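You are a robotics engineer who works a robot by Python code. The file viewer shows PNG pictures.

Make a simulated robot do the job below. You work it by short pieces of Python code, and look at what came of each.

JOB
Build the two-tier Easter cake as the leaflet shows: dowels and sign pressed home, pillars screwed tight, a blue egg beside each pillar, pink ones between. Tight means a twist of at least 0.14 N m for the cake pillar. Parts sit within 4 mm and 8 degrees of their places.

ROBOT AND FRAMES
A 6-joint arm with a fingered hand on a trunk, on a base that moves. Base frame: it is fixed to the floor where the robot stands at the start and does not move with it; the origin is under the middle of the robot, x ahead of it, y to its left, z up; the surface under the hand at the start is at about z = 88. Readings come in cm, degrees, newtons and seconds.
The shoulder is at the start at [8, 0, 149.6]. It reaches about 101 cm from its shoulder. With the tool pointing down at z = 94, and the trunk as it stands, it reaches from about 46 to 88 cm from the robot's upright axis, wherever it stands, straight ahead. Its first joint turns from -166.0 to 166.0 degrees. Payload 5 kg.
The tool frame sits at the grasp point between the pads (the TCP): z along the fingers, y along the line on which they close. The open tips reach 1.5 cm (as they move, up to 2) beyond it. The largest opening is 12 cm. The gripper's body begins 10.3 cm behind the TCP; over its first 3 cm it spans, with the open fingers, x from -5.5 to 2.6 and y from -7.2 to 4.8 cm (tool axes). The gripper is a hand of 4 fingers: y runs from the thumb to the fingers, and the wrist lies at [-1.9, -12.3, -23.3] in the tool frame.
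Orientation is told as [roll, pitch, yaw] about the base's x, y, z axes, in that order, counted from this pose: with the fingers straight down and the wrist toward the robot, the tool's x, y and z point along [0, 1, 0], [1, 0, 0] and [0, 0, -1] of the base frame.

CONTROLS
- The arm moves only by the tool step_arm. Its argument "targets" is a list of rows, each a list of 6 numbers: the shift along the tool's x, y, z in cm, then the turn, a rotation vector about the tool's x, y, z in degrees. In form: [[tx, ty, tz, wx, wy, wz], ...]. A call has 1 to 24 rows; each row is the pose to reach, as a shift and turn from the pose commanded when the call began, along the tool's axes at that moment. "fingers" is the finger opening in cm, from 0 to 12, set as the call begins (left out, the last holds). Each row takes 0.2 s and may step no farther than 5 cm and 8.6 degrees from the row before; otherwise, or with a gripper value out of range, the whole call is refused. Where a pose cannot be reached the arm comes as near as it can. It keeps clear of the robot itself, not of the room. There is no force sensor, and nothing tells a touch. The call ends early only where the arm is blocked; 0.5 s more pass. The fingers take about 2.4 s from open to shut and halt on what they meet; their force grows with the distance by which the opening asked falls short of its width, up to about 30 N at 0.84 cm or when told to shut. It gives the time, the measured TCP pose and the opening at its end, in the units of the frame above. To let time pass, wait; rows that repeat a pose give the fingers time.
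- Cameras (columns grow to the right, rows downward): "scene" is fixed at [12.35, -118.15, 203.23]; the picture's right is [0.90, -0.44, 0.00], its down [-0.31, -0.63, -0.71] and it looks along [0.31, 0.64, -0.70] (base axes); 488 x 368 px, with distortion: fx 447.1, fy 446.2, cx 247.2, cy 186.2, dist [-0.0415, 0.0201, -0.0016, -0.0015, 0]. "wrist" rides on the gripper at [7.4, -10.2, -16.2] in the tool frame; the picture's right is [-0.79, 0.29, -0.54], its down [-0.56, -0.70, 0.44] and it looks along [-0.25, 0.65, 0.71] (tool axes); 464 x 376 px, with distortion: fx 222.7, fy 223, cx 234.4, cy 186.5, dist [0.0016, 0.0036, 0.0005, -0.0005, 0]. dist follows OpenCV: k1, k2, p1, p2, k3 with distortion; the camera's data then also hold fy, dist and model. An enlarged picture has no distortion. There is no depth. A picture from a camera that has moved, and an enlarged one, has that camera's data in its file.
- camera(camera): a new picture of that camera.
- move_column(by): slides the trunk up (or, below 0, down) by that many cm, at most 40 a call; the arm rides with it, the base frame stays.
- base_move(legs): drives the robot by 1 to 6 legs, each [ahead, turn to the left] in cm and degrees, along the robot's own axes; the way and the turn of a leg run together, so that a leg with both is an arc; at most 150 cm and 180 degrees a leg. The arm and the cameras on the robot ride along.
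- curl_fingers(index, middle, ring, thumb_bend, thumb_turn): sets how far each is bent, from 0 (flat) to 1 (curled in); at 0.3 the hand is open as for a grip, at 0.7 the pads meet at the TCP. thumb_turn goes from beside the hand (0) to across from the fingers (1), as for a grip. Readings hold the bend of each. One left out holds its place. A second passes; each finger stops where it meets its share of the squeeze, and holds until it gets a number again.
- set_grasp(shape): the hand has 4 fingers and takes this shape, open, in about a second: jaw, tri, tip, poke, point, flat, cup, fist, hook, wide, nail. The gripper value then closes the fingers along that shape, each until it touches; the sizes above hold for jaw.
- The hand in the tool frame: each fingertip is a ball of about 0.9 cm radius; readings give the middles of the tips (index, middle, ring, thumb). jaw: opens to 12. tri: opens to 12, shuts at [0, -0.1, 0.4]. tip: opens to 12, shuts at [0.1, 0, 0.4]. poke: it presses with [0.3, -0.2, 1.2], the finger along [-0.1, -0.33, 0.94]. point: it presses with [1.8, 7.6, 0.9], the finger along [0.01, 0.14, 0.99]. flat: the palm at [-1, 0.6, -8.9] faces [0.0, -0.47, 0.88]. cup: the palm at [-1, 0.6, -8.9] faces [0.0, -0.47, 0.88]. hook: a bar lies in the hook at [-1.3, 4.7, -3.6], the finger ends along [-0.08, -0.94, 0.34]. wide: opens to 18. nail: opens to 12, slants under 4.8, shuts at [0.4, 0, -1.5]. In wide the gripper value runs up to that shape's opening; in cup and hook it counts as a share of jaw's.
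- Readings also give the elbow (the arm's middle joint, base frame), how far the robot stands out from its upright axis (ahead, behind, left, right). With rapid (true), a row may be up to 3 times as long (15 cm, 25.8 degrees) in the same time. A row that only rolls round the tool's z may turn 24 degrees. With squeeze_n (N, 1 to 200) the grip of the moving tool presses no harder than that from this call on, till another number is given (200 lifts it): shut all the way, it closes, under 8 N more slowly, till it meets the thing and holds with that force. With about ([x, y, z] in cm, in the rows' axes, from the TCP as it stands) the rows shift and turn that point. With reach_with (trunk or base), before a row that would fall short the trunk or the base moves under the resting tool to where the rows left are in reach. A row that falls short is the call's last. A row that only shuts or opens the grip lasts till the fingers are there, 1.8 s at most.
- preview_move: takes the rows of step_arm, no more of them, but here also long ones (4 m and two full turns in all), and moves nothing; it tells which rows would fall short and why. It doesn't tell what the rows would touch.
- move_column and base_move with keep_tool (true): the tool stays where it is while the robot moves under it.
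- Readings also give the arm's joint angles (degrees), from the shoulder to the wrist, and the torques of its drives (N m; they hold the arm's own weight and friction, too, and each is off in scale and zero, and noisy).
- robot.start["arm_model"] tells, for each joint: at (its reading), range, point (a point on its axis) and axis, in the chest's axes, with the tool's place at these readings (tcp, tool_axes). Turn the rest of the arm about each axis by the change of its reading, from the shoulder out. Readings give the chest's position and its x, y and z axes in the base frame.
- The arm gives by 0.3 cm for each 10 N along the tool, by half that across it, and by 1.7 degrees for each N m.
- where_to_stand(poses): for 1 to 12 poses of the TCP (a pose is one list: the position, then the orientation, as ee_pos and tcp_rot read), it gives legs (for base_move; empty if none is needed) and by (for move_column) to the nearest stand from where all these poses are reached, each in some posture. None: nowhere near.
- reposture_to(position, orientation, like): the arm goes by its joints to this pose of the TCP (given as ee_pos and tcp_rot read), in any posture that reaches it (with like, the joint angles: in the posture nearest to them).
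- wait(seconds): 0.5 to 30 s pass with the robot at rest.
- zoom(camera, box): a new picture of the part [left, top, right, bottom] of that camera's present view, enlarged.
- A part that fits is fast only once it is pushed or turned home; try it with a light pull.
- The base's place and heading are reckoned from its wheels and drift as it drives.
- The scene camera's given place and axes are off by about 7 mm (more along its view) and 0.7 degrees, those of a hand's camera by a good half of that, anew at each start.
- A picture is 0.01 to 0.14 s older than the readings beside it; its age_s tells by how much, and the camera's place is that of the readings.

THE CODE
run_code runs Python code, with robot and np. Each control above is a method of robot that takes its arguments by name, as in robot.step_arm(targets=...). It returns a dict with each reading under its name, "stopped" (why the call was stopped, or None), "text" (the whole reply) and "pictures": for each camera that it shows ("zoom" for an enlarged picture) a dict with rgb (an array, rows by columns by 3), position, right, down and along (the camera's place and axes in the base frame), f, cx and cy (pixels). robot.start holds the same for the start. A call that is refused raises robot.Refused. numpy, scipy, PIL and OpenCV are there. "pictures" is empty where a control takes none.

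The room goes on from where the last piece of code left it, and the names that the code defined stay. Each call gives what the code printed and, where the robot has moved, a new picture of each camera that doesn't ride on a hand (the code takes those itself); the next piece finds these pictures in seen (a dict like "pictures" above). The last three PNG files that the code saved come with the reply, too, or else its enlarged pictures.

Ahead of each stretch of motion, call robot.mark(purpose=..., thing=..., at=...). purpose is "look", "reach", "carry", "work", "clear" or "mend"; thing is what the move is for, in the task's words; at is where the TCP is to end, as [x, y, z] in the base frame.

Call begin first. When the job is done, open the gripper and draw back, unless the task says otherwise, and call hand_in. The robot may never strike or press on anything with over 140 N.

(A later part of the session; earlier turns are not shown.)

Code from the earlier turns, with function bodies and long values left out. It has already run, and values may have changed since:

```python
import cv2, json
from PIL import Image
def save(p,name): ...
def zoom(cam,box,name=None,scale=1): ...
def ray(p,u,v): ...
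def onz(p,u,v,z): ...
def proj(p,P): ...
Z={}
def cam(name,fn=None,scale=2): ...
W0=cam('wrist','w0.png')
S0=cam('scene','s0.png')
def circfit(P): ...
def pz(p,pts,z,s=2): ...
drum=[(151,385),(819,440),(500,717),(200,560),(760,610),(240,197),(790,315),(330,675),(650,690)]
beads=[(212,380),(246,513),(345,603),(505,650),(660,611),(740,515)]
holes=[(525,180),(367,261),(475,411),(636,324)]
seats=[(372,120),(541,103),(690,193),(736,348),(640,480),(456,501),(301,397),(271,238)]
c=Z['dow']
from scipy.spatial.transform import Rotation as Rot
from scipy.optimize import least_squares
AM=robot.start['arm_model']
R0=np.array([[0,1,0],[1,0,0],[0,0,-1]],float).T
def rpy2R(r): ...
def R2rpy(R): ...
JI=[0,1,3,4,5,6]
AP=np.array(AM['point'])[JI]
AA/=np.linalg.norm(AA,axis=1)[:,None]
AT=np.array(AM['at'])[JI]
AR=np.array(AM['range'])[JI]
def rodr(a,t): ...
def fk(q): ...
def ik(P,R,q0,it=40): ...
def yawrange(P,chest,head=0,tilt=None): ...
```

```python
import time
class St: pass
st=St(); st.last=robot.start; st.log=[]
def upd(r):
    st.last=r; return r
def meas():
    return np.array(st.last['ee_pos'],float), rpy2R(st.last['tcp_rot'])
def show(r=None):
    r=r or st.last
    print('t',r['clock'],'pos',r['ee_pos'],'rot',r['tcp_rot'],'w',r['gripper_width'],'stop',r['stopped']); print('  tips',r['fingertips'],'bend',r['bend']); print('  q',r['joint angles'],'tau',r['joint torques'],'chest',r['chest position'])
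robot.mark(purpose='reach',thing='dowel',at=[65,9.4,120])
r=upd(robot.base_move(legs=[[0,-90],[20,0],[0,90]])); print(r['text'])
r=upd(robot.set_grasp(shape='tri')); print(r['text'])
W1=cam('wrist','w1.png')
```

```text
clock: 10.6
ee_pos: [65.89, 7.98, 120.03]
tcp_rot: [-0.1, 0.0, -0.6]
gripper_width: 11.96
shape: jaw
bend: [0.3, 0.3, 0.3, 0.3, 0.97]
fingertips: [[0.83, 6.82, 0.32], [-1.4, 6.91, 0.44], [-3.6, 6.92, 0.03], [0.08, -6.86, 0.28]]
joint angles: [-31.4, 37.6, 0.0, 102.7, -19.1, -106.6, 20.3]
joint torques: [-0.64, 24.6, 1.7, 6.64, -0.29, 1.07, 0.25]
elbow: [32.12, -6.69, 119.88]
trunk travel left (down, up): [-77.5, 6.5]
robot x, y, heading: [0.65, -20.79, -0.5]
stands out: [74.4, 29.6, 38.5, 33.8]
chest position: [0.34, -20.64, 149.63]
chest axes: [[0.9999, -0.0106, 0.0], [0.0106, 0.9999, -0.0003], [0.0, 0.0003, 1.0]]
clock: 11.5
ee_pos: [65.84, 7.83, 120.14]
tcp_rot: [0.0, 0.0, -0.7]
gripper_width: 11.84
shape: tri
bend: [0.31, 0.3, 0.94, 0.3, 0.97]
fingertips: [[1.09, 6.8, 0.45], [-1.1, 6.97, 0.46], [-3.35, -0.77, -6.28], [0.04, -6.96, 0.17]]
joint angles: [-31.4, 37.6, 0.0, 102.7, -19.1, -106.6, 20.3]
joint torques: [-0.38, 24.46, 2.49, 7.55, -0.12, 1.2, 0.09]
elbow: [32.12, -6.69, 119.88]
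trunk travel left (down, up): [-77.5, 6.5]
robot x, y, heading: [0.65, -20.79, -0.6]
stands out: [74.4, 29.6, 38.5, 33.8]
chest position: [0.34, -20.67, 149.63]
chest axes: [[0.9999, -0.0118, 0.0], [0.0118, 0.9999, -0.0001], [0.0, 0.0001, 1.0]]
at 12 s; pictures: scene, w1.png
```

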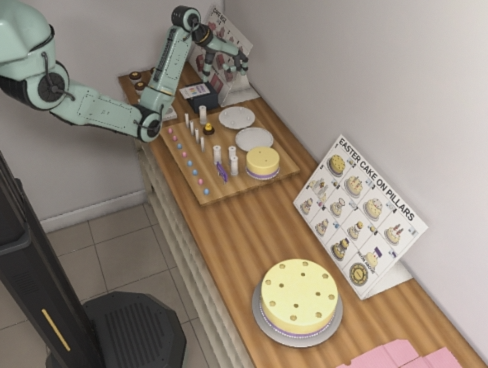

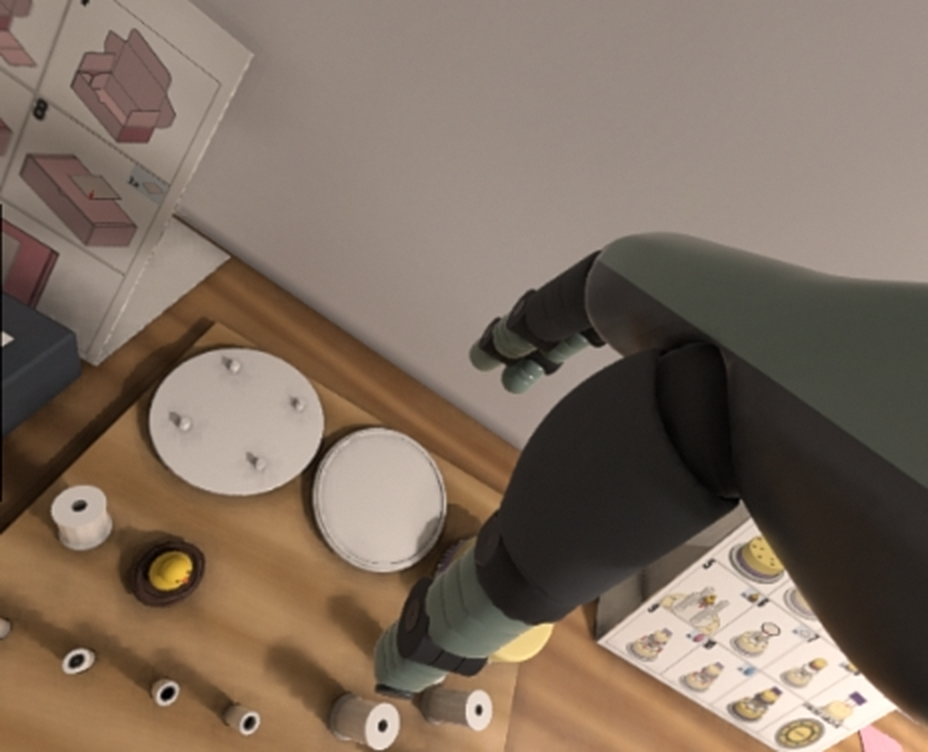

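```python
SZ={'scene':(488,368),'wrist':(464,376)}
def zoomat(camn,full,P,half=None,cm=3):
    uv=proj(full,P)[0]
    d=np.linalg.norm(np.array(P)-full['position'])
    w,h=SZ[camn]
    hw=max(w/12.,full['f']*cm/d) if half is None else half
    hh=hw*h/w
    u=np.clip(uv[0],hw,w-hw); v=np.clip(uv[1],hh,h-hh)
    return zoom(camn,[int(round(u-hw)),int(round(v-hh)),int(round(u+hw)),int(round(v+hh))])
def darkblob(p,uv,rpx,search=2.5,chan=None):
    g=p['rgb'].astype(float).mean(2) if chan is None else p['rgb'][...,chan].astype(float)
    g=cv2.GaussianBlur(g,(0,0),0.8)
    # ring minus centre response
    a=cv2.GaussianBlur(g,(0,0),rpx*0.55); b=cv2.GaussianBlur(g,(0,0),rpx*1.1)
    resp=b-a
    yy,xx=np.mgrid[:g.shape[0],:g.shape[1]]
    resp[np.hypot(xx-uv[0],yy-uv[1])>search*rpx]=-1e9
    y,x=np.unravel_index(np.argmax(resp),g.shape)
    c=np.array([x,y],float)
    for it in range(2):
        pts=[]
        for t in np.linspace(0,2*np.pi,48,endpoint=False):
            rr=np.arange(0.25*rpx,1.6*rpx,0.25)
            X=(c[0]+rr*np.cos(t)).astype(np.float32); Y=(c[1]+rr*np.sin(t)).astype(np.float32)
            pr=cv2.remap(g.astype(np.float32),X[None],Y[None],cv2.INTER_LINEAR,borderMode=cv2.BORDER_REPLICATE)[0]
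            gr=np.gradient(cv2.GaussianBlur(pr[None],(0,0),2)[0]); i=np.argmax(gr)
            pts.append((X[i],Y[i]))
        pts=np.array(pts,np.float32)
        keep=np.ones(len(pts),bool)
        for k in range(4):
            el=cv2.fitEllipse(pts[keep]); cc=np.array(el[0]); th=np.radians(el[2])
            d=(pts-cc)@np.array([[np.cos(th),-np.sin(th)],[np.sin(th),np.cos(th)]])
            res=(np.hypot(d[:,0]/(el[1][0]/2),d[:,1]/(el[1][1]/2))-1)
            keep=np.abs(res)<max(0.04,2*np.median(np.abs(res)))
        c=cc
    return c,el
OBS=[]; VIEWS={}
def newview(camn,name):
    p=cam(camn); VIEWS[name]=dict(cam=camn,p=p,tcp=meas(),q=st.last['joint angles']); return p
def montage(ims,fn,cols=4,size=240):
    rows=(len(ims)+cols-1)//cols
    M=np.zeros((rows*size,cols*size,3),np.uint8)
    for i,im in enumerate(ims):
        M[i//cols*size:(i//cols+1)*size,i%cols*size:(i%cols+1)*size]=cv2.resize(im,(size,size),interpolation=cv2.INTER_CUBIC)
    Image.fromarray(M).save(fn)
CAL={'wrist':np.zeros(6),'scene':np.zeros(6)}
def corr(p,camn,c=None):
    c=CAL[camn] if c is None else c
    Rc=np.array([p['right'],p['down'],p['along']],float).T
    U,_,Vt=np.linalg.svd(Rc); Rc=U@Vt
    q=dict(p); q['position']=np.array(p['position'])+Rc@c[:3]; R2=Rc@Rot.from_rotvec(np.radians(c[3:])).as_matrix()
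    q['right'],q['down'],q['along']=R2.T
    return q
def observe(view,names,PT,rad,search=2.5,fn='m.png',store=True):
    V=VIEWS[view]; camn=V['cam']; full=corr(V['p'],camn); ims=[]; out={}
    for n in names:
        P=PT[n]; uv=proj(full,P)[0]; w,h=SZ[camn]
        if not(3<uv[0]<w-3 and 3<uv[1]<h-3) or (P-full['position'])@full['along']<0: print(n,'out'); continue
        z=zoomat(camn,full,P,cm=1.5); zc=corr(z,camn); uv=proj(zc,P)[0]
        r=rad[n] if isinstance(rad,dict) else rad
        rpx=z['f']*r/((P-zc['position'])@zc['along'])
        try: c,el=darkblob(z,uv,rpx,search)
        except Exception as e: print(n,'fail'); continue
        xy=np.array([(c[0]-z['cx'])/z['f'],(c[1]-z['cy'])/z['f']]); out[n]=xy
        if store:
            OBS[:]=[o for o in OBS if not(o[0]==view and o[1]==n)]; OBS.append((view,n,xy))
        s=int(rpx*3.5); k=240/(2*s)
        A=np.array([[k,0,120-k*c[0]],[0,k,120-k*c[1]]]); im=cv2.warpAffine(z['rgb'],A,(240,240),flags=cv2.INTER_CUBIC)
        cv2.ellipse(im,((120,120),(el[1][0]*k,el[1][1]*k),el[2]),(255,0,0),1); e=A@np.r_[uv,1]; cv2.drawMarker(im,(int(e[0]),int(e[1])),(0,255,0),0,10)
        cv2.putText(im,n,(4,16),0,0.6,(255,0,0),2); ims.append(im)
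    if ims: montage(ims,fn,cols=5 if len(ims)>8 else 4)
    return out
PT={'d1':[55.66,26.56,96.7],'d2':[55.67,20.85,96.7],'d3':[55.67,15.26,96.7],'d4':[55.67,9.57,96.7],'p1':[62.71,26.52,97.6],'t1':[71.82,-7.03,96],'t2':[71.81,-12.17,96]}
for n,uv in dict(p2=(420,115),p3=(604,124),p4=(625,240)).items(): PT[n]=pz(Z['pil'],[uv],97.6)[0]
for i,uv in enumerate(holes): PT['h%d'%i]=pz(Z['cake'],[uv],96.8)[0]
for i,uv in enumerate(seats): PT['s%d'%i]=pz(Z['cake'],[uv],96.8)[0]
PT={k:np.array(v,float) for k,v in PT.items()}
RAD={k:{'d':0.38,'p':0.4,'t':0.28,'h':0.65,'s':0.85}[k[0]] for k in PT}
newview('scene','S'); observe('S',list(PT),PT,RAD,fn='m1.png')
newview('wrist','W1'); observe('W1',['d2','d3','d4','p1','p2','p3'],PT,RAD,search=5,fn='m2.png')
print(PT)
```

```text
{'d1': array([55.66, 26.56, 96.7 ]), 'd2': array([55.67, 20.85, 96.7 ]), 'd3': array([55.67, 15.26, 96.7 ]), 'd4': array([55.67,  9.57, 96.7 ]), 'p1': array([62.71, 26.52, 97.6 ]), 't1': array([71.82, -7.03, 96.  ]), 't2': array([ 71.81, -12.17,  96.  ]), 'p2': array([57.9890506 ,  0.49916939, 97.6       ]), 'p3': array([62.87488913, -2.36881206, 97.6       ]), 'p4': array([61.18842295, -7.53383866, 97.6       ]), 'h0': array([ 58.0573238 , -60.55607566,  96.8       ]), 'h1': array([ 50.83325   , -61.04238397,  96.8       ]), 'h2': array([ 51.27096989, -68.28794119,  96.8       ]), 'h3': array([ 58.47311726, -67.79823729,  96.8       ]), 's0': array([ 54.12869537, -55.54464388,  96.8       ]), 's1': array([ 60.4782953 , -57.75952668,  96.8       ]), 's2': array([ 63.43327381, -63.84391082,  96.8       ]), 's3': array([ 61.23924159, -70.27668004,  96.8       ]), 's4': array([ 55.16167383, -73.25781253,  96.8       ]), 's5': array([ 48.84345553, -71.07865495,  96.8       ]), 's6': array([ 45.86627365, -65.00819007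,  96.8       ]), 's7': array([ 48.0585727 , -58.55910495,  96.8       ])}
at 12 s; pictures: m1.png, m2.png
```

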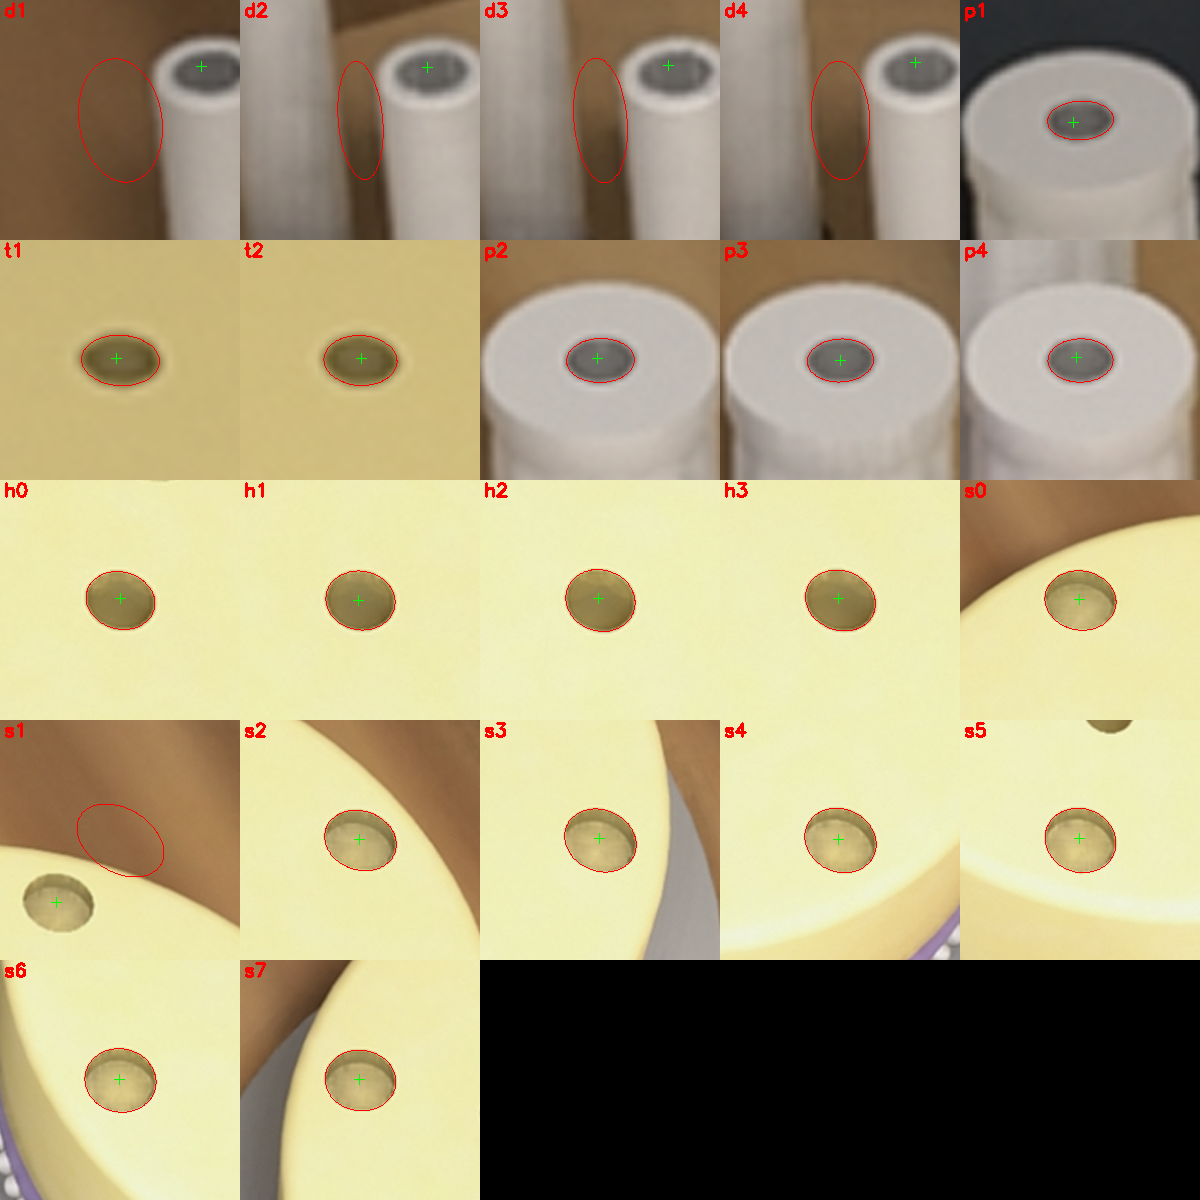

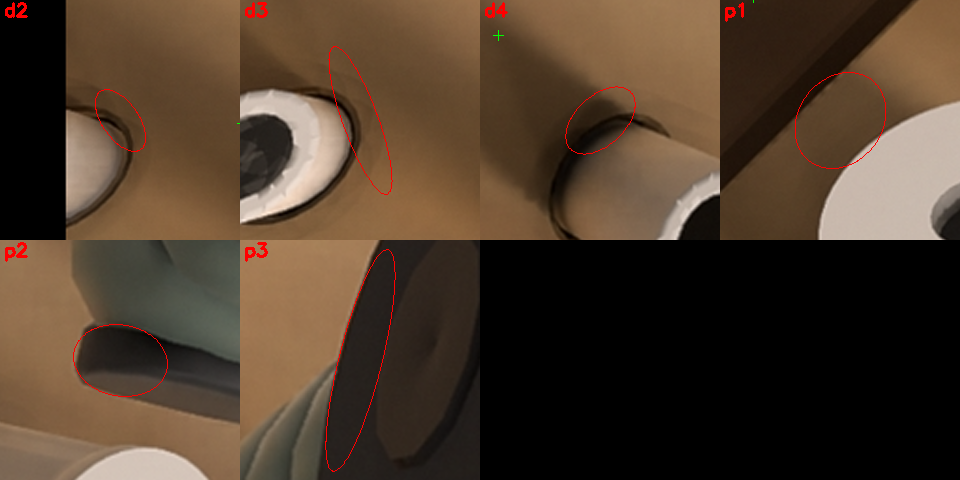

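```python
PT['s1']=np.array([60.478,-57.76,96.8])
observe('S',list(PT),PT,RAD,search=0.7,fn='m1.png')
V=VIEWS['W1']['p']
hint=dict(d2=(78,660),d3=(166,693),d4=(248,722),p1=(79,506),p2=(382,726),p3=(481,709))
H={n:pz(V,[uv],PT[n][2])[0] for n,uv in hint.items()}
for n in H: print(n,H[n].round(2),(H[n]-PT[n]).round(2))
observe('W1',list(H),H,RAD,search=0.8,fn='m2.png')
hint=dict(d1=(322,740),p1=(371,631),t1=(646,666),t2=(677,684))
H={n:pz(W0,[uv],PT[n][2])[0] for n,uv in hint.items()}
for n in H: print('W0',n,H[n].round(2),(H[n]-PT[n]).round(2))
```

```text
d2 [54.74 17.51 96.7 ] [-0.93 -3.34  0.  ]
d3 [54.71 12.09 96.7 ] [-0.96 -3.17  0.  ]
d4 [54.78  6.55 96.7 ] [-0.89 -3.02  0.  ]
p1 [61.69 23.22 97.6 ] [-1.02 -3.3   0.  ]
p2 [57.16 -2.42 97.6 ] [-0.83 -2.92  0.  ]
p3 [ 60.62 -10.56  97.6 ] [-2.26 -8.19  0.  ]
W0 d1 [54.59 22.72 96.7 ] [-1.07 -3.84  0.  ]
W0 p1 [61.63 22.68 97.6 ] [-1.08 -3.84  0.  ]
W0 t1 [ 70.78 -10.49  96.  ] [-1.04 -3.46  0.  ]
W0 t2 [ 70.77 -15.73  96.  ] [-1.04 -3.56  0.  ]
at 12 s; pictures: m1.png, m2.png
```

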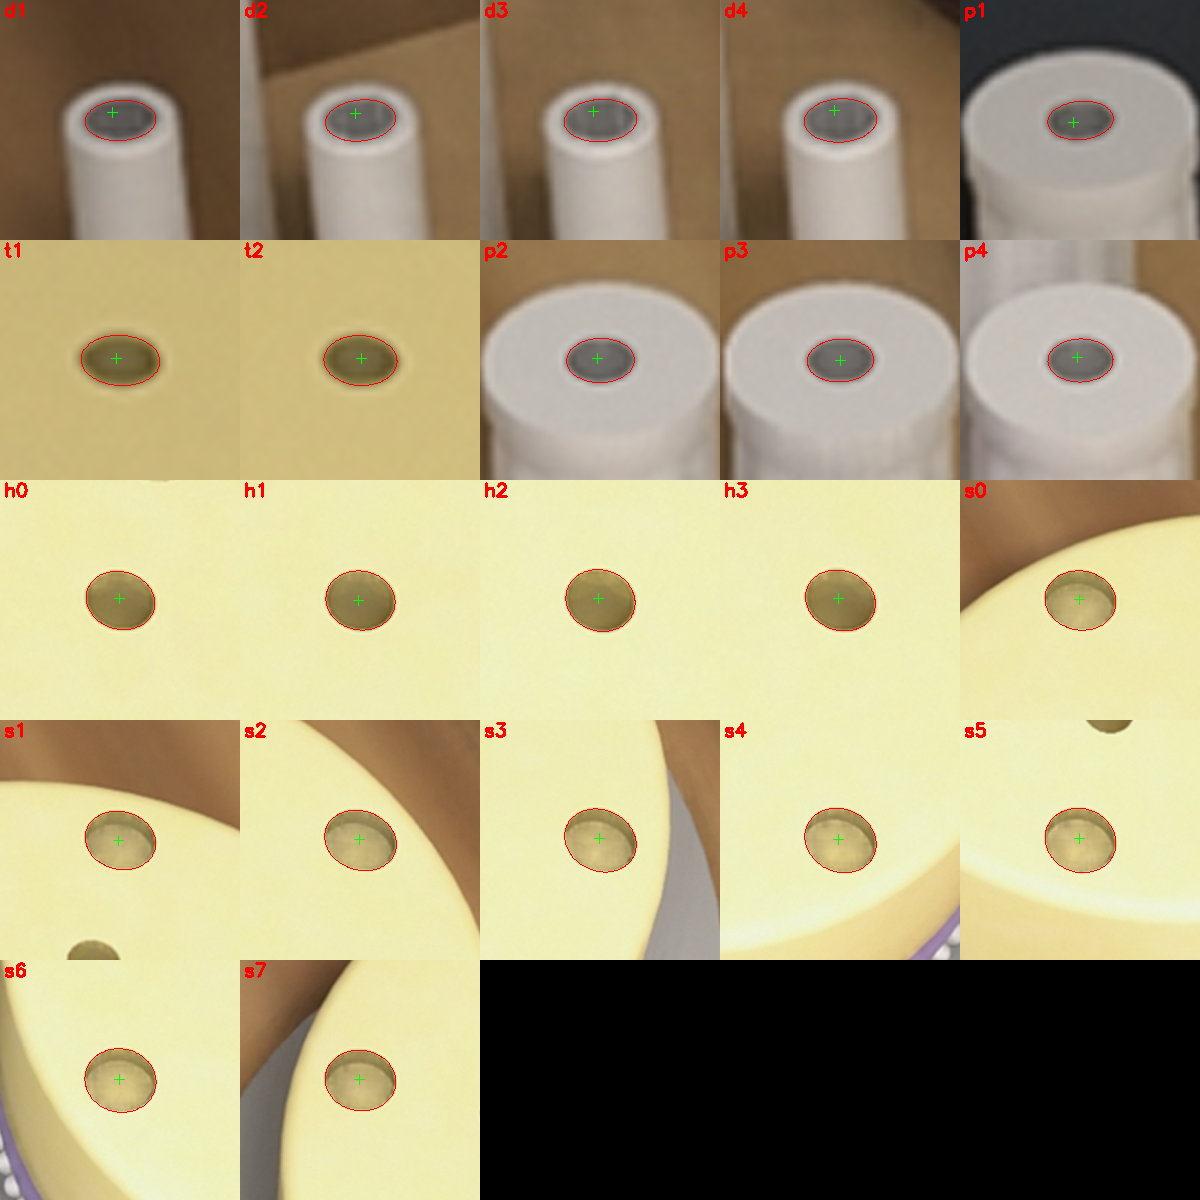

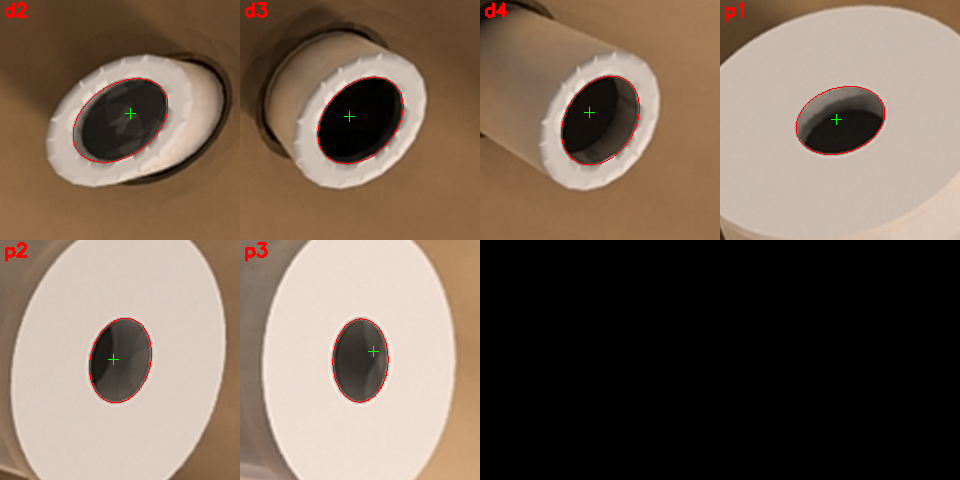

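```python
OBS[:]=[(v,('p4' if (v=='W1' and n=='p3') else n),xy) for v,n,xy in OBS]
GROUP=lambda n: {'d':'d','p':'p','t':'t','h':'c','s':'c'}.get(n[0]) if len(n)==2 else None
VC={}
def BA(verbose=True,extra=None):
    names=sorted({o[1] for o in OBS}); wv=sorted({o[0] for o in OBS if VIEWS[o[0]]['cam']=='wrist'})
    groups=sorted({GROUP(n) for n in names}-{None})
    x0=np.r_[CAL['wrist'],CAL['scene'],np.concatenate([PT[n] for n in names]),np.concatenate([VC.get(v,np.zeros(6)) for v in wv]),[np.mean([PT[n][2] for n in names if GROUP(n)==g]) for g in groups]]
    ni={n:12+3*i for i,n in enumerate(names)}; o2=12+3*len(names); vi={v:o2+6*i for i,v in enumerate(wv)}; o3=o2+6*len(wv)
    views=sorted({o[0] for o in OBS})
    base={}
    for v in views:
        p=VIEWS[v]['p']; Rc=np.array([p['right'],p['down'],p['along']],float).T; U,_,Vt=np.linalg.svd(Rc)
        ob=[o for o in OBS if o[0]==v]
        base[v]=(np.array(p['position'],float),U@Vt,np.array([ni[o[1]] for o in ob]),np.array([o[2] for o in ob]),[o[1] for o in ob])
    def res(x,rep=False):
        r=[]
        for v in views:
            o,Rc,idx,xy,nn=base[v]; w=VIEWS[v]['cam']=='wrist'
            c=x[:6]+x[vi[v]:vi[v]+6] if w else x[6:12]
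            o=o+Rc@c[:3]; R2=Rc@Rot.from_rotvec(np.radians(c[3:])).as_matrix()
            P=x[idx[:,None]+np.arange(3)]; C=(P-o)@R2
            e=(C[:,:2]/C[:,2:]-xy)
            r.append((e/(0.0008 if w else 0.00025)).ravel())
            if rep: print(v,'res mm',dict(zip(nn,(np.linalg.norm(e,axis=1)*C[:,2]*10).round(1).tolist())), x[vi[v]:vi[v]+6].round(2) if w else '')
        r.append(x[:3]/0.35); r.append(x[3:6]/0.4); r.append(x[6:9]/1.0); r.append(x[9:12]/0.8)
        for v in wv: r.append(x[vi[v]:vi[v]+3]/0.06); r.append(x[vi[v]+3:vi[v]+6]/0.08)
        for n in names:
            g=GROUP(n)
            if g: r.append([(x[ni[n]+2]-x[o3+groups.index(g)])/0.02])
            r.append((x[ni[n]:ni[n]+3]-PT[n])/20)
        if extra: r.append(extra(lambda n:x[ni[n]:ni[n]+3]))
        return np.concatenate(r)
    s=least_squares(res,x0,loss='soft_l1',f_scale=2.5); x=s.x
    CAL['wrist']=x[:6]; CAL['scene']=x[6:12]
    for n in names: PT[n]=x[ni[n]:ni[n]+3].copy()
    for v in wv: VC[v]=x[vi[v]:vi[v]+6].copy()
    cov=np.linalg.inv(s.jac.T@s.jac); sd=np.sqrt(np.diag(cov))
    if verbose:
        res(x,True); print('cal',CAL['wrist'].round(2),CAL['scene'].round(2),'sd',sd[:12].round(2))
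        for n in names: print(n,PT[n].round(2),sd[ni[n]:ni[n]+3].round(2),end=' | ')
        print()
BA(extra=lambda P:[(P('h0')[2]-P('d4')[2]-0.1)/0.5])
st.cmd=meas()
def pose(p,rpy): 
    return (np.array(p,float), rpy2R(rpy) if np.ndim(rpy)==1 else np.array(rpy))
def path(wps,start=None,v=4.7,w=8.2,blend=4.0,ease=(True,True),n=None):
    W=[start or st.cmd]+list(wps)
    P=np.array([a[0] for a in W]); D=[]
    def lerp(a,b,t):
        return (a[0]+(b[0]-a[0])*t, a[1]@Rot.from_rotvec(Rot.from_matrix(a[1].T@b[1]).as_rotvec()*t).as_matrix())
    cur=W[0]
    for i in range(1,len(W)):
        if i<len(W)-1:
            l0=np.linalg.norm(P[i]-P[i-1]); l1=np.linalg.norm(P[i+1]-P[i])
            b=blend[i-1] if np.ndim(blend) else blend
            a=lerp(W[i],W[i-1],min(0.5,b/max(l0,1e-6))); c=lerp(W[i],W[i+1],min(0.5,b/max(l1,1e-6)))
            D+=[lerp(cur,a,t) for t in np.linspace(0,1,25)]
            D+=[lerp(lerp(a,W[i],t),lerp(W[i],c,t),t) for t in np.linspace(0,1,20)]; cur=c
        else: D+=[lerp(cur,W[i],t) for t in np.linspace(0,1,25)]
    ds=[max(np.linalg.norm(b[0]-a[0])/v,np.degrees(Rot.from_matrix(a[1].T@b[1]).magnitude())/w)+1e-9 for a,b in zip(D[:-1],D[1:])]
    S=np.r_[0,np.cumsum(ds)]; L=S[-1]
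    N=1
    while True:
        wt=np.ones(N)
        if N>=3:
            if ease[0]: wt[0]=0.55
            if ease[1]: wt[-1]=0.4
            if ease[1] and N>=6: wt[-2]=0.8
        if wt.sum()>=L and (n is None or N>=n): break
        N+=1
    out=[]
    for s in np.cumsum(wt)/wt.sum()*L:
        i=min(np.searchsorted(S,s,side='right')-1,len(D)-2); out.append(lerp(D[i],D[i+1],min(1,(s-S[i])/(S[i+1]-S[i]))))
    return out
def rows_of(ps,start=None):
    p0,R=start or st.cmd
    return [np.r_[R.T@(p-p0),Rot.from_matrix(R.T@Rr).as_rotvec(degrees=True)].round(4).tolist() for p,Rr in ps]
def check(ps,q0=None,dz=0,verbose=True):
    ch=np.array(st.last['chest position'])+[0,0,dz]; Rb=np.array(st.last['chest axes']).T
    q=np.array(st.last['joint angles'])[JI] if q0 is None else q0; worst=0; marg=99; elb=999; dq=0
    for p,R in ps:
        q2,e,pts=ik(Rb.T@(p-ch),Rb.T@R,q); dq=max(dq,np.abs(q2-q).max()); q=q2; worst=max(worst,e); marg=min(marg,np.min(np.minimum(q-AR[:,0],AR[:,1]-q))); elb=min(elb,pts[2][2]+ch[2])
    if verbose: print('check rows',len(ps),'err %.2f margin %.0f elbow z %.0f maxdq %.0f'%(worst,marg,elb,dq),'q',q.round(0))
    return worst,marg,q
def run(ps,fingers=None,quiet=False,**kw):
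    k=int(np.ceil(len(ps)/24)); m=int(np.ceil(len(ps)/k))
    for i in range(0,len(ps),m):
        part=ps[i:i+m]; a=dict(targets=rows_of(part),**kw)
        if fingers is not None and i==0: a['fingers']=float(fingers)
        r=upd(robot.step_arm(**a)); st.cmd=part[-1]
        if r['stopped']:
            print('STOPPED',r['text']); st.cmd=meas(); raise RuntimeError('stopped')
    if not quiet: rep()
    return r
def rep():
    r=st.last; p,R=meas()
    print('t',r['clock'],'pos',r['ee_pos'],'rot',r['tcp_rot'],'w',r['gripper_width'],'| err',(p-st.cmd[0]).round(2),Rot.from_matrix(R@st.cmd[1].T).as_rotvec(degrees=True).round(2))
    print('   tips',r['fingertips'],'q',r['joint angles'],'tau',r['joint torques'])
def go(wps,fingers=None,squeeze=None,quiet=False,**kw):
    ps=path(wps,**kw); e,m,q=check(ps,verbose=not quiet)
    if e>0.3: raise RuntimeError('unreachable')
    return run(ps,fingers,quiet=quiet,**({} if squeeze is None else {'squeeze_n':squeeze}))
def grip(f,squeeze=None,n=1,quiet=False):
    return run([st.cmd]*n,f,quiet=quiet,**({} if squeeze is None else {'squeeze_n':squeeze}))
tgt=PT['d4']+[0,0,5]
robot.mark(purpose='reach',thing='dowel',at=tgt.round(1).tolist())
go([pose(tgt,[0,0,10])],fingers=4.0)
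newview('wrist','W2'); cam('wrist','w2.png')
observe('W2',['d1','d2','d3','d4','p1','p2','p3','p4','t1','t2'],PT,RAD,search=1.0,fn='m2.png')
```

```text
S res mm {'d1': 0.0, 'd2': 0.1, 'd3': 0.2, 'd4': 0.1, 'p1': 0.2, 't1': 0.0, 't2': 0.0, 'p2': 0.0, 'p3': 0.0, 'p4': 0.1, 'h0': 0.0, 'h1': 0.0, 'h2': 0.0, 'h3': 0.0, 's0': 0.0, 's1': 0.0, 's2': 0.0, 's3': 0.0, 's4': 0.0, 's5': 0.0, 's6': 0.0, 's7': 0.0} 
W1 res mm {'d2': 0.0, 'd3': 0.0, 'd4': 0.0, 'p1': 0.0, 'p2': 0.0, 'p4': 0.1} [-0.  0.  0. -0.  0.  0.]
cal [-0.02  0.03  0.03 -0.02  0.06  0.04] [ 0.01 -0.43 -0.12 -0.6   0.12 -0.44] sd [0.35 0.34 0.34 0.37 0.36 0.34 0.86 0.79 0.97 0.24 0.32 0.48]
d1 [54.66 22.97 97.23] [0.45 0.46 0.5 ] | d2 [54.69 17.5  97.23] [0.44 0.44 0.5 ] | d3 [54.74 12.01 97.24] [0.43 0.42 0.5 ] | d4 [54.77  6.51 97.23] [0.43 0.41 0.5 ] | h0 [ 57.77 -61.94  97.32] [0.64 0.62 0.7 ] | h1 [ 50.64 -62.42  97.32] [0.61 0.62 0.7 ] | h2 [ 51.12 -69.61  97.32] [0.64 0.64 0.7 ] | h3 [ 58.28 -69.1   97.32] [0.67 0.64 0.7 ] | p1 [61.63 23.03 98.19] [0.45 0.47 0.5 ] | p2 [57.14 -2.23 98.19] [0.43 0.4  0.5 ] | p3 [61.97 -4.94 98.19] [0.45 0.42 0.5 ] | p4 [ 60.39 -10.02  98.19] [0.44 0.42 0.5 ] | s0 [ 53.85 -57.02  97.32] [0.6  0.61 0.7 ] | s1 [ 60.2  -59.15  97.32] [0.64 0.62 0.7 ] | s2 [ 63.17 -65.15  97.32] [0.68 0.64 0.7 ] | s3 [ 61.03 -71.53  97.32] [0.69 0.65 0.7 ] | s4 [ 55.04 -74.5   97.32] [0.68 0.66 0.7 ] | s5 [ 48.7  -72.39  97.32] [0.64 0.65 0.7 ] | s6 [ 45.72 -66.38  97.32] [0.61 0.63 0.7 ] | s7 [ 47.84 -60.02  97.32] [0.59 0.61 0.7 ] | t1 [71.7  -7.93 95.08] [5.13 9.5  9.38] | t2 [ 71.71 -12.99  95.08] [5.13 9.07 9.38] | 
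check rows 6 err 0.00 margin 10 elbow z 110 maxdq 6 q [-35.  10. 113. -14. -88.  20.]
t 13.2 pos [54.74, 6.49, 102.05] rot [-0.2, -0.1, 9.9] w 4.29 | err [-0.03 -0.02 -0.18] [-0.18 -0.13 -0.1 ]
   tips [[1.16, 2.86, 0.47], [-1.12, 2.99, 0.48], [-3.27, -0.85, -6.48], [0.0, -3.31, 0.41]] q [-34.6, 10.1, 0.0, 112.7, -14.3, -88.3, 20.0] tau [0.57, 16.63, 1.61, 9.02, -0.13, 0.94, 0.29]
at 13 s; pictures: scene, w2.png, m2.png
```

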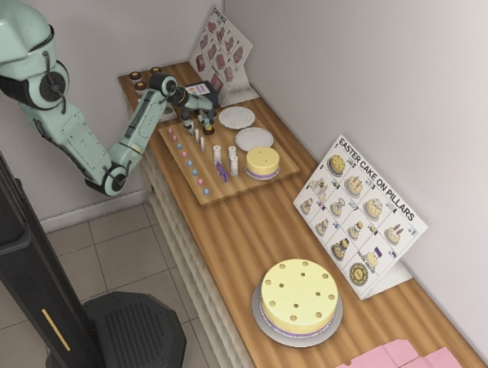

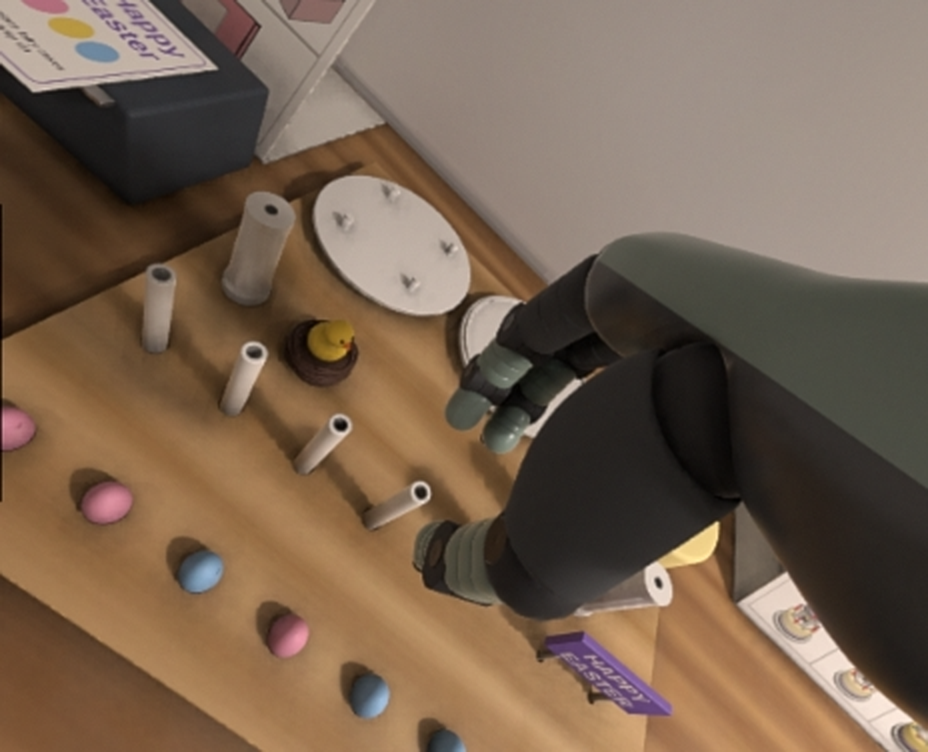

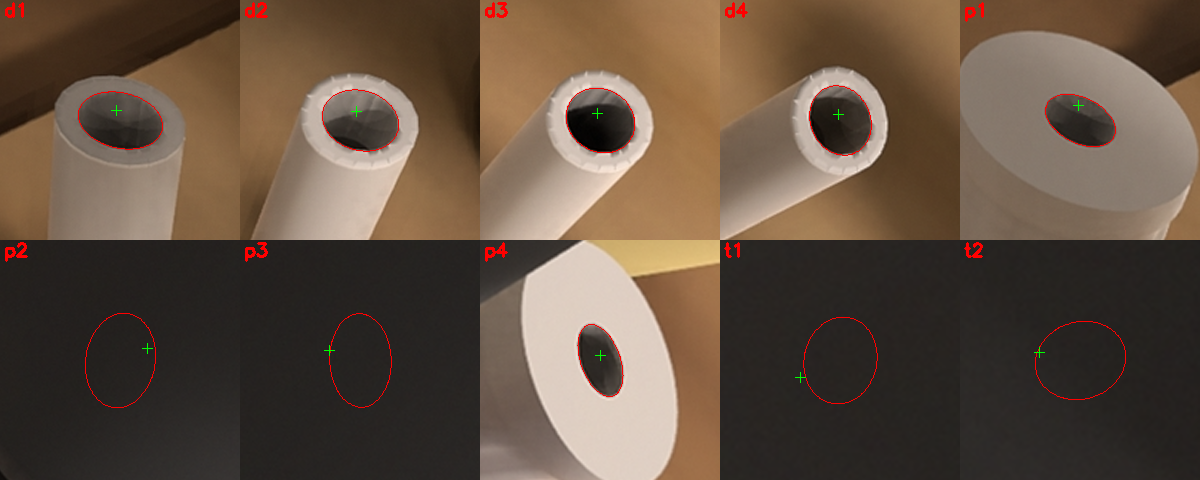

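```python
def drop(view,names): OBS[:]=[o for o in OBS if not(o[0]==view and o[1] in names)]
drop('W2',['p2','p3','t1','t2'])
BA(extra=lambda P:[(P('h0')[2]-P('d4')[2]-0.1)/0.5,(P('t1')[2]-P('d4')[2]+0.7)/0.3])
def t2b(x,tp=None):
    p,R=tp or meas(); return p+np.array(x,float)@R.T
def circ3(C,r,n=(0,0,1),k=40):
    n=np.array(n,float); n/=np.linalg.norm(n); a=np.cross(n,[1,0.01,0.02]); a/=np.linalg.norm(a); b=np.cross(n,a)
    t=np.linspace(0,2*np.pi,k+1)[:,None]; return np.array(C)+r*(np.cos(t)*a+np.sin(t)*b)
def look(camn,P,cm,fn,curves=(),marks=(),tips=False,scale=2):
    full=corr(cam(camn),camn); z=corr(zoomat(camn,full,P,half=max(20,full['f']*cm/np.linalg.norm(np.array(P)-full['position']))),camn)
    im=cv2.resize(z['rgb'],None,fx=scale,fy=scale,interpolation=cv2.INTER_CUBIC)
    f=lambda X:((proj(z,X)+.5)*scale-.5)
    cs=list(curves)
    if tips:
        for t in st.last['fingertips']:
            C=t2b(t); cs.append(circ3(C,0.9,C-z['position']))
    for c in cs: cv2.polylines(im,[(f(c)*16).astype(np.int32)],False,(255,0,0),1,cv2.LINE_AA,4)
    for m in marks:
        u=f(m)[0]; cv2.drawMarker(im,(int(round(u[0])),int(round(u[1]))),(0,255,0),0,12)
    Image.fromarray(im).save(fn); z['scale']=scale; return z
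zw=look('wrist',t2b([0,0,1]),6,'a.png',tips=True)
zs=look('scene',t2b([0,0,-3]),14,'b.png',tips=True)
zp=look('wrist',[75.5,19.5,91],10,'c.png')
```

```text
S res mm {'d1': 0.1, 'd2': 0.1, 'd3': 0.1, 'd4': 0.1, 'p1': 0.3, 't1': 0.0, 't2': 0.0, 'p2': 0.1, 'p3': 0.0, 'p4': 0.1, 'h0': 0.0, 'h1': 0.0, 'h2': 0.0, 'h3': 0.0, 's0': 0.0, 's1': 0.0, 's2': 0.0, 's3': 0.0, 's4': 0.0, 's5': 0.0, 's6': 0.0, 's7': 0.0} 
W1 res mm {'d2': 0.0, 'd3': 0.0, 'd4': 0.0, 'p1': 0.1, 'p2': 0.0, 'p4': 0.1} [ 0.01  0.02  0.   -0.02  0.02 -0.01]
W2 res mm {'d1': 0.0, 'd2': 0.0, 'd3': 0.0, 'd4': 0.0, 'p1': 0.1, 'p4': 0.0} [-0.01 -0.02  0.    0.03 -0.02  0.02]
cal [ 0.01 -0.01  0.09  0.18  0.09  0.16] [ 0.43 -0.32 -0.39 -0.59  0.04 -0.37] sd [0.33 0.33 0.33 0.22 0.26 0.21 0.77 0.65 0.78 0.23 0.29 0.36]
d1 [54.85 23.04 97.11] [0.35 0.37 0.38] | d2 [54.89 17.53 97.11] [0.34 0.35 0.38] | d3 [54.93 12.02 97.11] [0.33 0.34 0.38] | d4 [54.97  6.51 97.11] [0.32 0.34 0.38] | h0 [ 57.94 -62.16  97.21] [0.46 0.47 0.62] | h1 [ 50.8  -62.65  97.21] [0.44 0.46 0.62] | h2 [ 51.28 -69.85  97.21] [0.47 0.46 0.62] | h3 [ 58.44 -69.34  97.21] [0.49 0.47 0.62] | p1 [61.85 23.08 98.04] [0.35 0.37 0.38] | p2 [57.34 -2.25 98.05] [0.31 0.33 0.38] | p3 [62.18 -4.98 98.05] [0.32 0.35 0.38] | p4 [ 60.59 -10.08  98.04] [0.31 0.34 0.38] | s0 [ 54.01 -57.23  97.21] [0.44 0.47 0.62] | s1 [ 60.37 -59.37  97.21] [0.47 0.47 0.62] | s2 [ 63.34 -65.39  97.21] [0.5  0.47 0.62] | s3 [ 61.2  -71.78  97.21] [0.51 0.47 0.62] | s4 [ 55.2  -74.76  97.21] [0.49 0.47 0.62] | s5 [ 48.85 -72.63  97.21] [0.47 0.46 0.62] | s6 [ 45.86 -66.61  97.21] [0.44 0.46 0.62] | s7 [ 48.   -60.23  97.21] [0.43 0.47 0.62] | t1 [71.11 -9.49 96.41] [0.38 0.48 0.48] | t2 [ 71.12 -14.5   96.41] [0.39 0.47 0.48] |
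at 13 s; pictures: a.png, b.png, c.png
```

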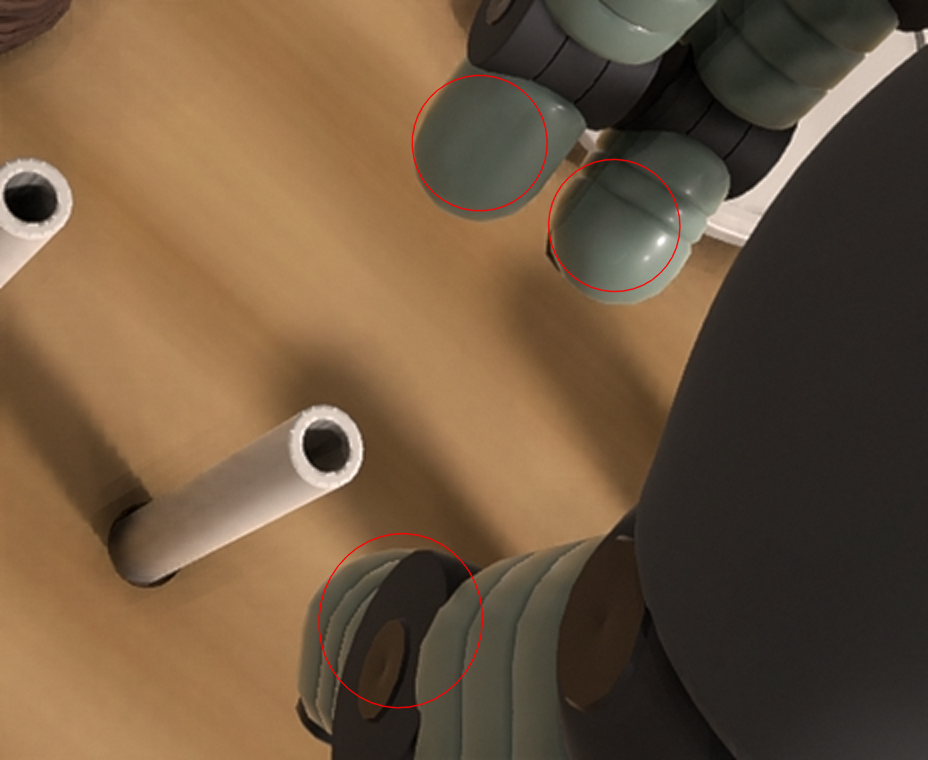

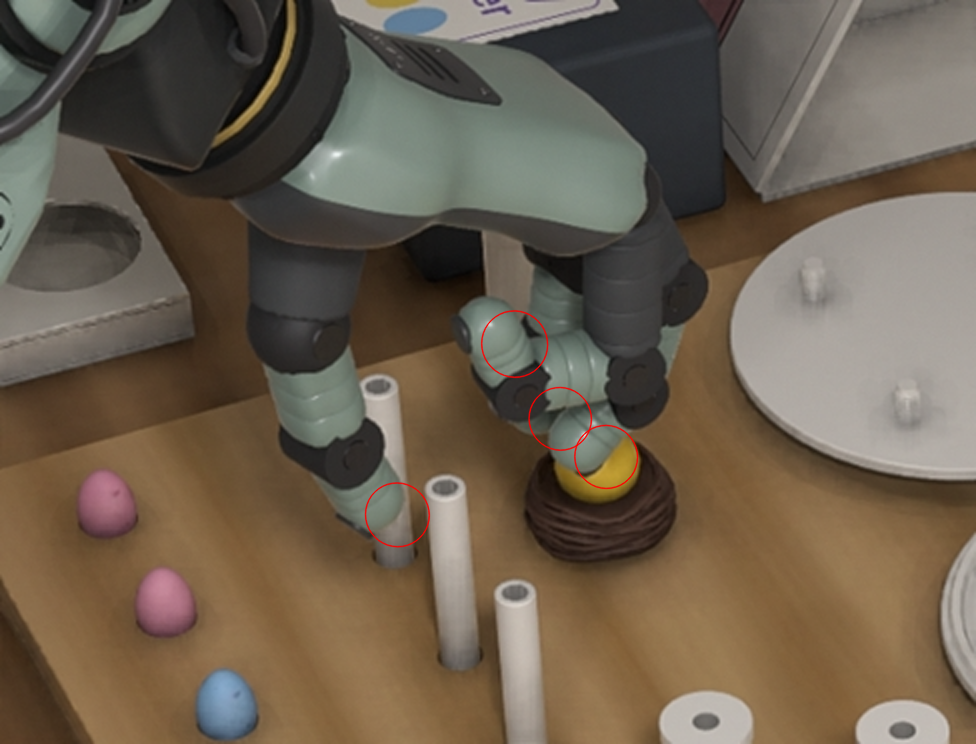

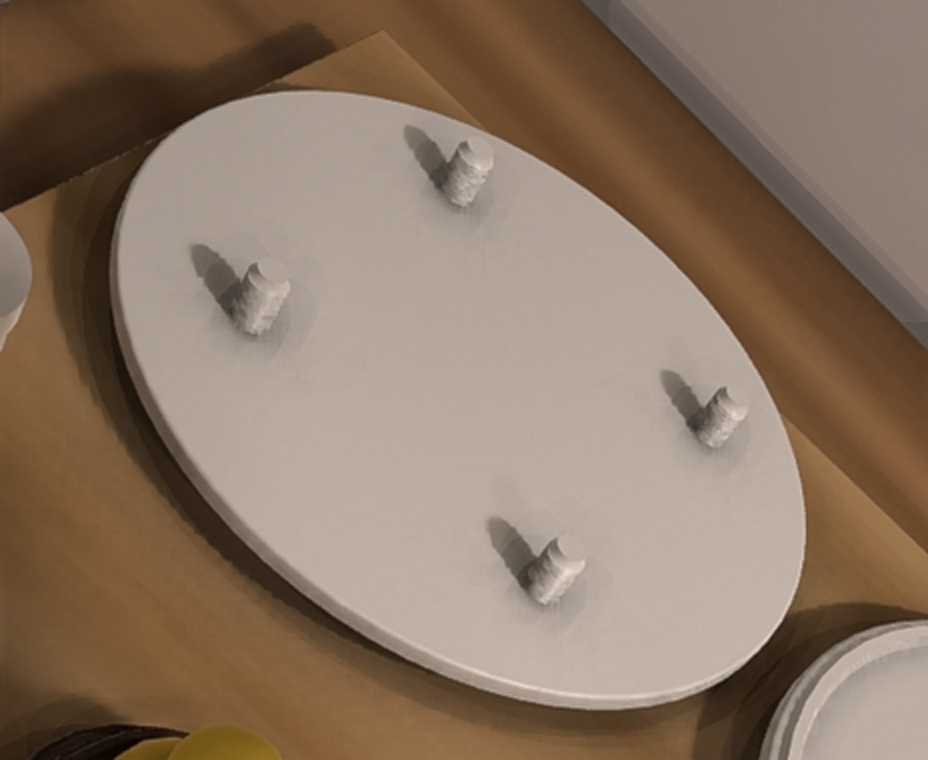

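```python
zs=look('scene',t2b([-1,0,-2]),6.5,'b.png',tips=True)
zw=look('wrist',t2b([0,2.9,0.4]),2.6,'a.png',tips=True)
```

```text
at 13 s; pictures: b.png, a.png
```

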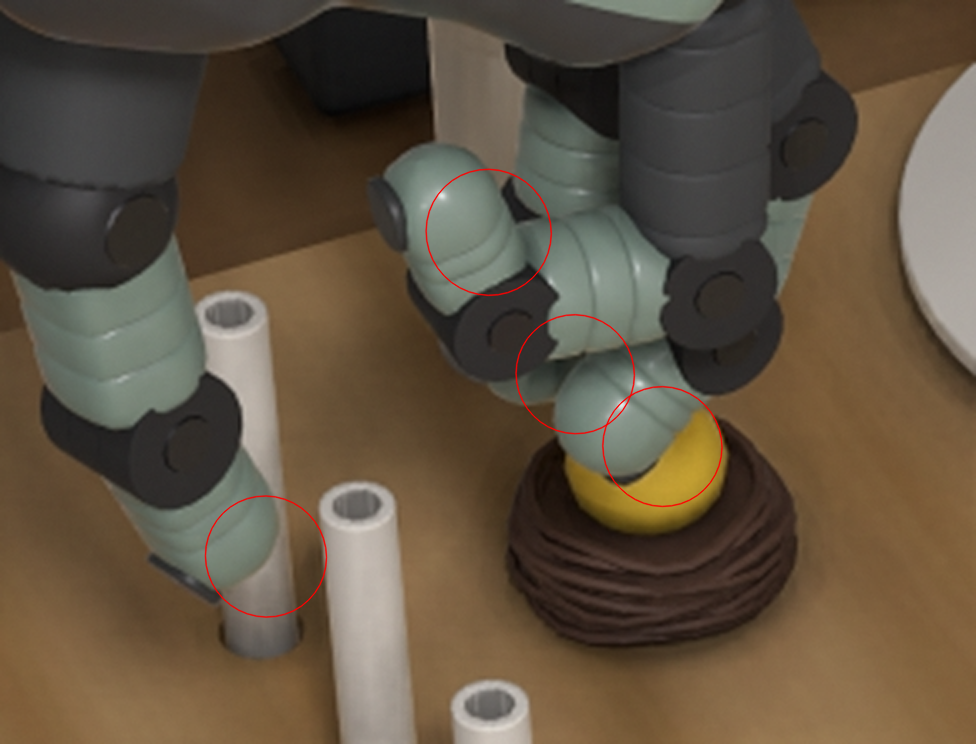

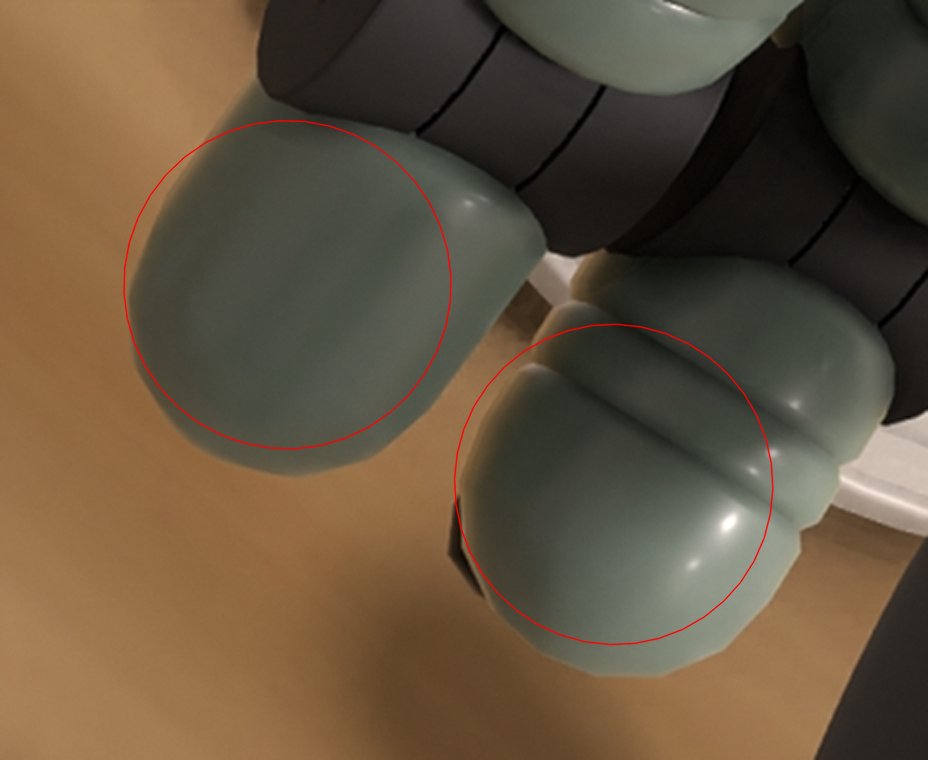

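```python
def nxy(z,u,v):
    s=z.get('scale',1); return np.array([((u+.5)/s-.5-z['cx'])/z['f'],((v+.5)/s-.5-z['cy'])/z['f']])
def addobs(view,n,xy):
    OBS[:]=[o for o in OBS if not(o[0]==view and o[1]==n)]; OBS.append((view,n,xy))
KNOWN={}
T=st.last['fingertips']
for n,i in (('k_i2',0),('k_m2',1),('k_r2',2),('k_t2',3)): KNOWN[n]=t2b(T[i]); PT[n]=KNOWN[n].copy()
addobs('W2','k_i2',nxy(zw,293,310)); addobs('W2','k_m2',nxy(zw,622,513))
addobs('S','k_t2',nxy(zs,219,527)); addobs('S','k_m2',nxy(zs,615,418)); addobs('S','k_r2',nxy(zs,443,204))
def EX(P):
    r=[(P('h0')[2]-P('d4')[2]-0.1)/0.5,(P('t1')[2]-P('d4')[2]+0.7)/0.3]
    for n in KNOWN: r+=list((P(n)-KNOWN[n])/0.08)
    return r
BA(extra=EX)
```

```text
S res mm {'d1': 0.2, 'd2': 0.1, 'd3': 0.1, 'd4': 0.1, 'p1': 0.3, 't1': 0.0, 't2': 0.0, 'p2': 0.0, 'p3': 0.0, 'p4': 0.1, 'h0': 0.0, 'h1': 0.0, 'h2': 0.0, 'h3': 0.0, 's0': 0.0, 's1': 0.0, 's2': 0.0, 's3': 0.0, 's4': 0.0, 's5': 0.0, 's6': 0.0, 's7': 0.0, 'k_t2': 0.1, 'k_m2': 0.1, 'k_r2': 0.0} 
W1 res mm {'d2': 0.0, 'd3': 0.0, 'd4': 0.0, 'p1': 0.1, 'p2': 0.0, 'p4': 0.1} [ 0.   -0.01 -0.01  0.    0.01  0.01]
W2 res mm {'d1': 0.0, 'd2': 0.0, 'd3': 0.0, 'd4': 0.0, 'p1': 0.0, 'p4': 0.0, 'k_i2': 0.0, 'k_m2': 0.0} [-0.    0.01  0.02  0.01 -0.01  0.  ]
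cal [-0.02 -0.07  0.96  0.16  0.16  0.3 ] [ 0.6   0.05 -0.25 -0.6   0.2  -0.29] sd [0.11 0.11 0.14 0.22 0.23 0.2  0.72 0.5  0.73 0.19 0.26 0.31]
d1 [55.54 22.96 96.45] [0.1  0.1  0.08] | d2 [55.56 17.44 96.45] [0.08 0.08 0.08] | d3 [55.59 11.92 96.45] [0.07 0.06 0.07] | d4 [55.61  6.4  96.45] [0.07 0.06 0.07] | h0 [ 58.41 -62.43  96.55] [0.4  0.38 0.5 ] | h1 [ 51.24 -62.89  96.55] [0.38 0.38 0.5 ] | h2 [ 51.71 -70.11  96.55] [0.41 0.38 0.5 ] | h3 [ 58.89 -69.62  96.55] [0.43 0.38 0.5 ] | k_i2 [ 57.36   8.09 101.59] [0.06 0.06 0.07] | k_m2 [ 57.85   5.92 101.58] [0.05 0.05 0.06] | k_r2 [ 54.45   3.14 108.53] [0.06 0.07 0.07] | k_t2 [ 51.47   5.94 101.65] [0.06 0.07 0.07] | p1 [62.54 22.99 97.39] [0.1  0.09 0.08] | p2 [57.96 -2.39 97.39] [0.08 0.07 0.08] | p3 [62.81 -5.12 97.39] [0.11 0.11 0.08] | p4 [ 61.2  -10.23  97.39] [0.1  0.1  0.08] | s0 [ 54.48 -57.47  96.55] [0.37 0.39 0.5 ] | s1 [ 60.85 -59.64  96.55] [0.4  0.39 0.5 ] | s2 [ 63.81 -65.68  96.55] [0.44 0.39 0.5 ] | s3 [ 61.65 -72.07  96.55] [0.45 0.39 0.5 ] | s4 [ 55.63 -75.04  96.55] [0.44 0.39 0.5 ] | s5 [ 49.27 -72.9   96.55] [0.41 0.38 0.5 ] | s6 [ 46.28 -66.85  96.55] [0.38 0.38 0.5 ] | s7 [ 48.44 -60.47  96.55] [0.36 0.38 0.5 ] | t1 [71.76 -9.67 95.75] [0.23 0.35 0.31] | t2 [ 71.75 -14.69  95.75] [0.24 0.34 0.31] |
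at 13 s; pictures: none, as the robot has not moved
```

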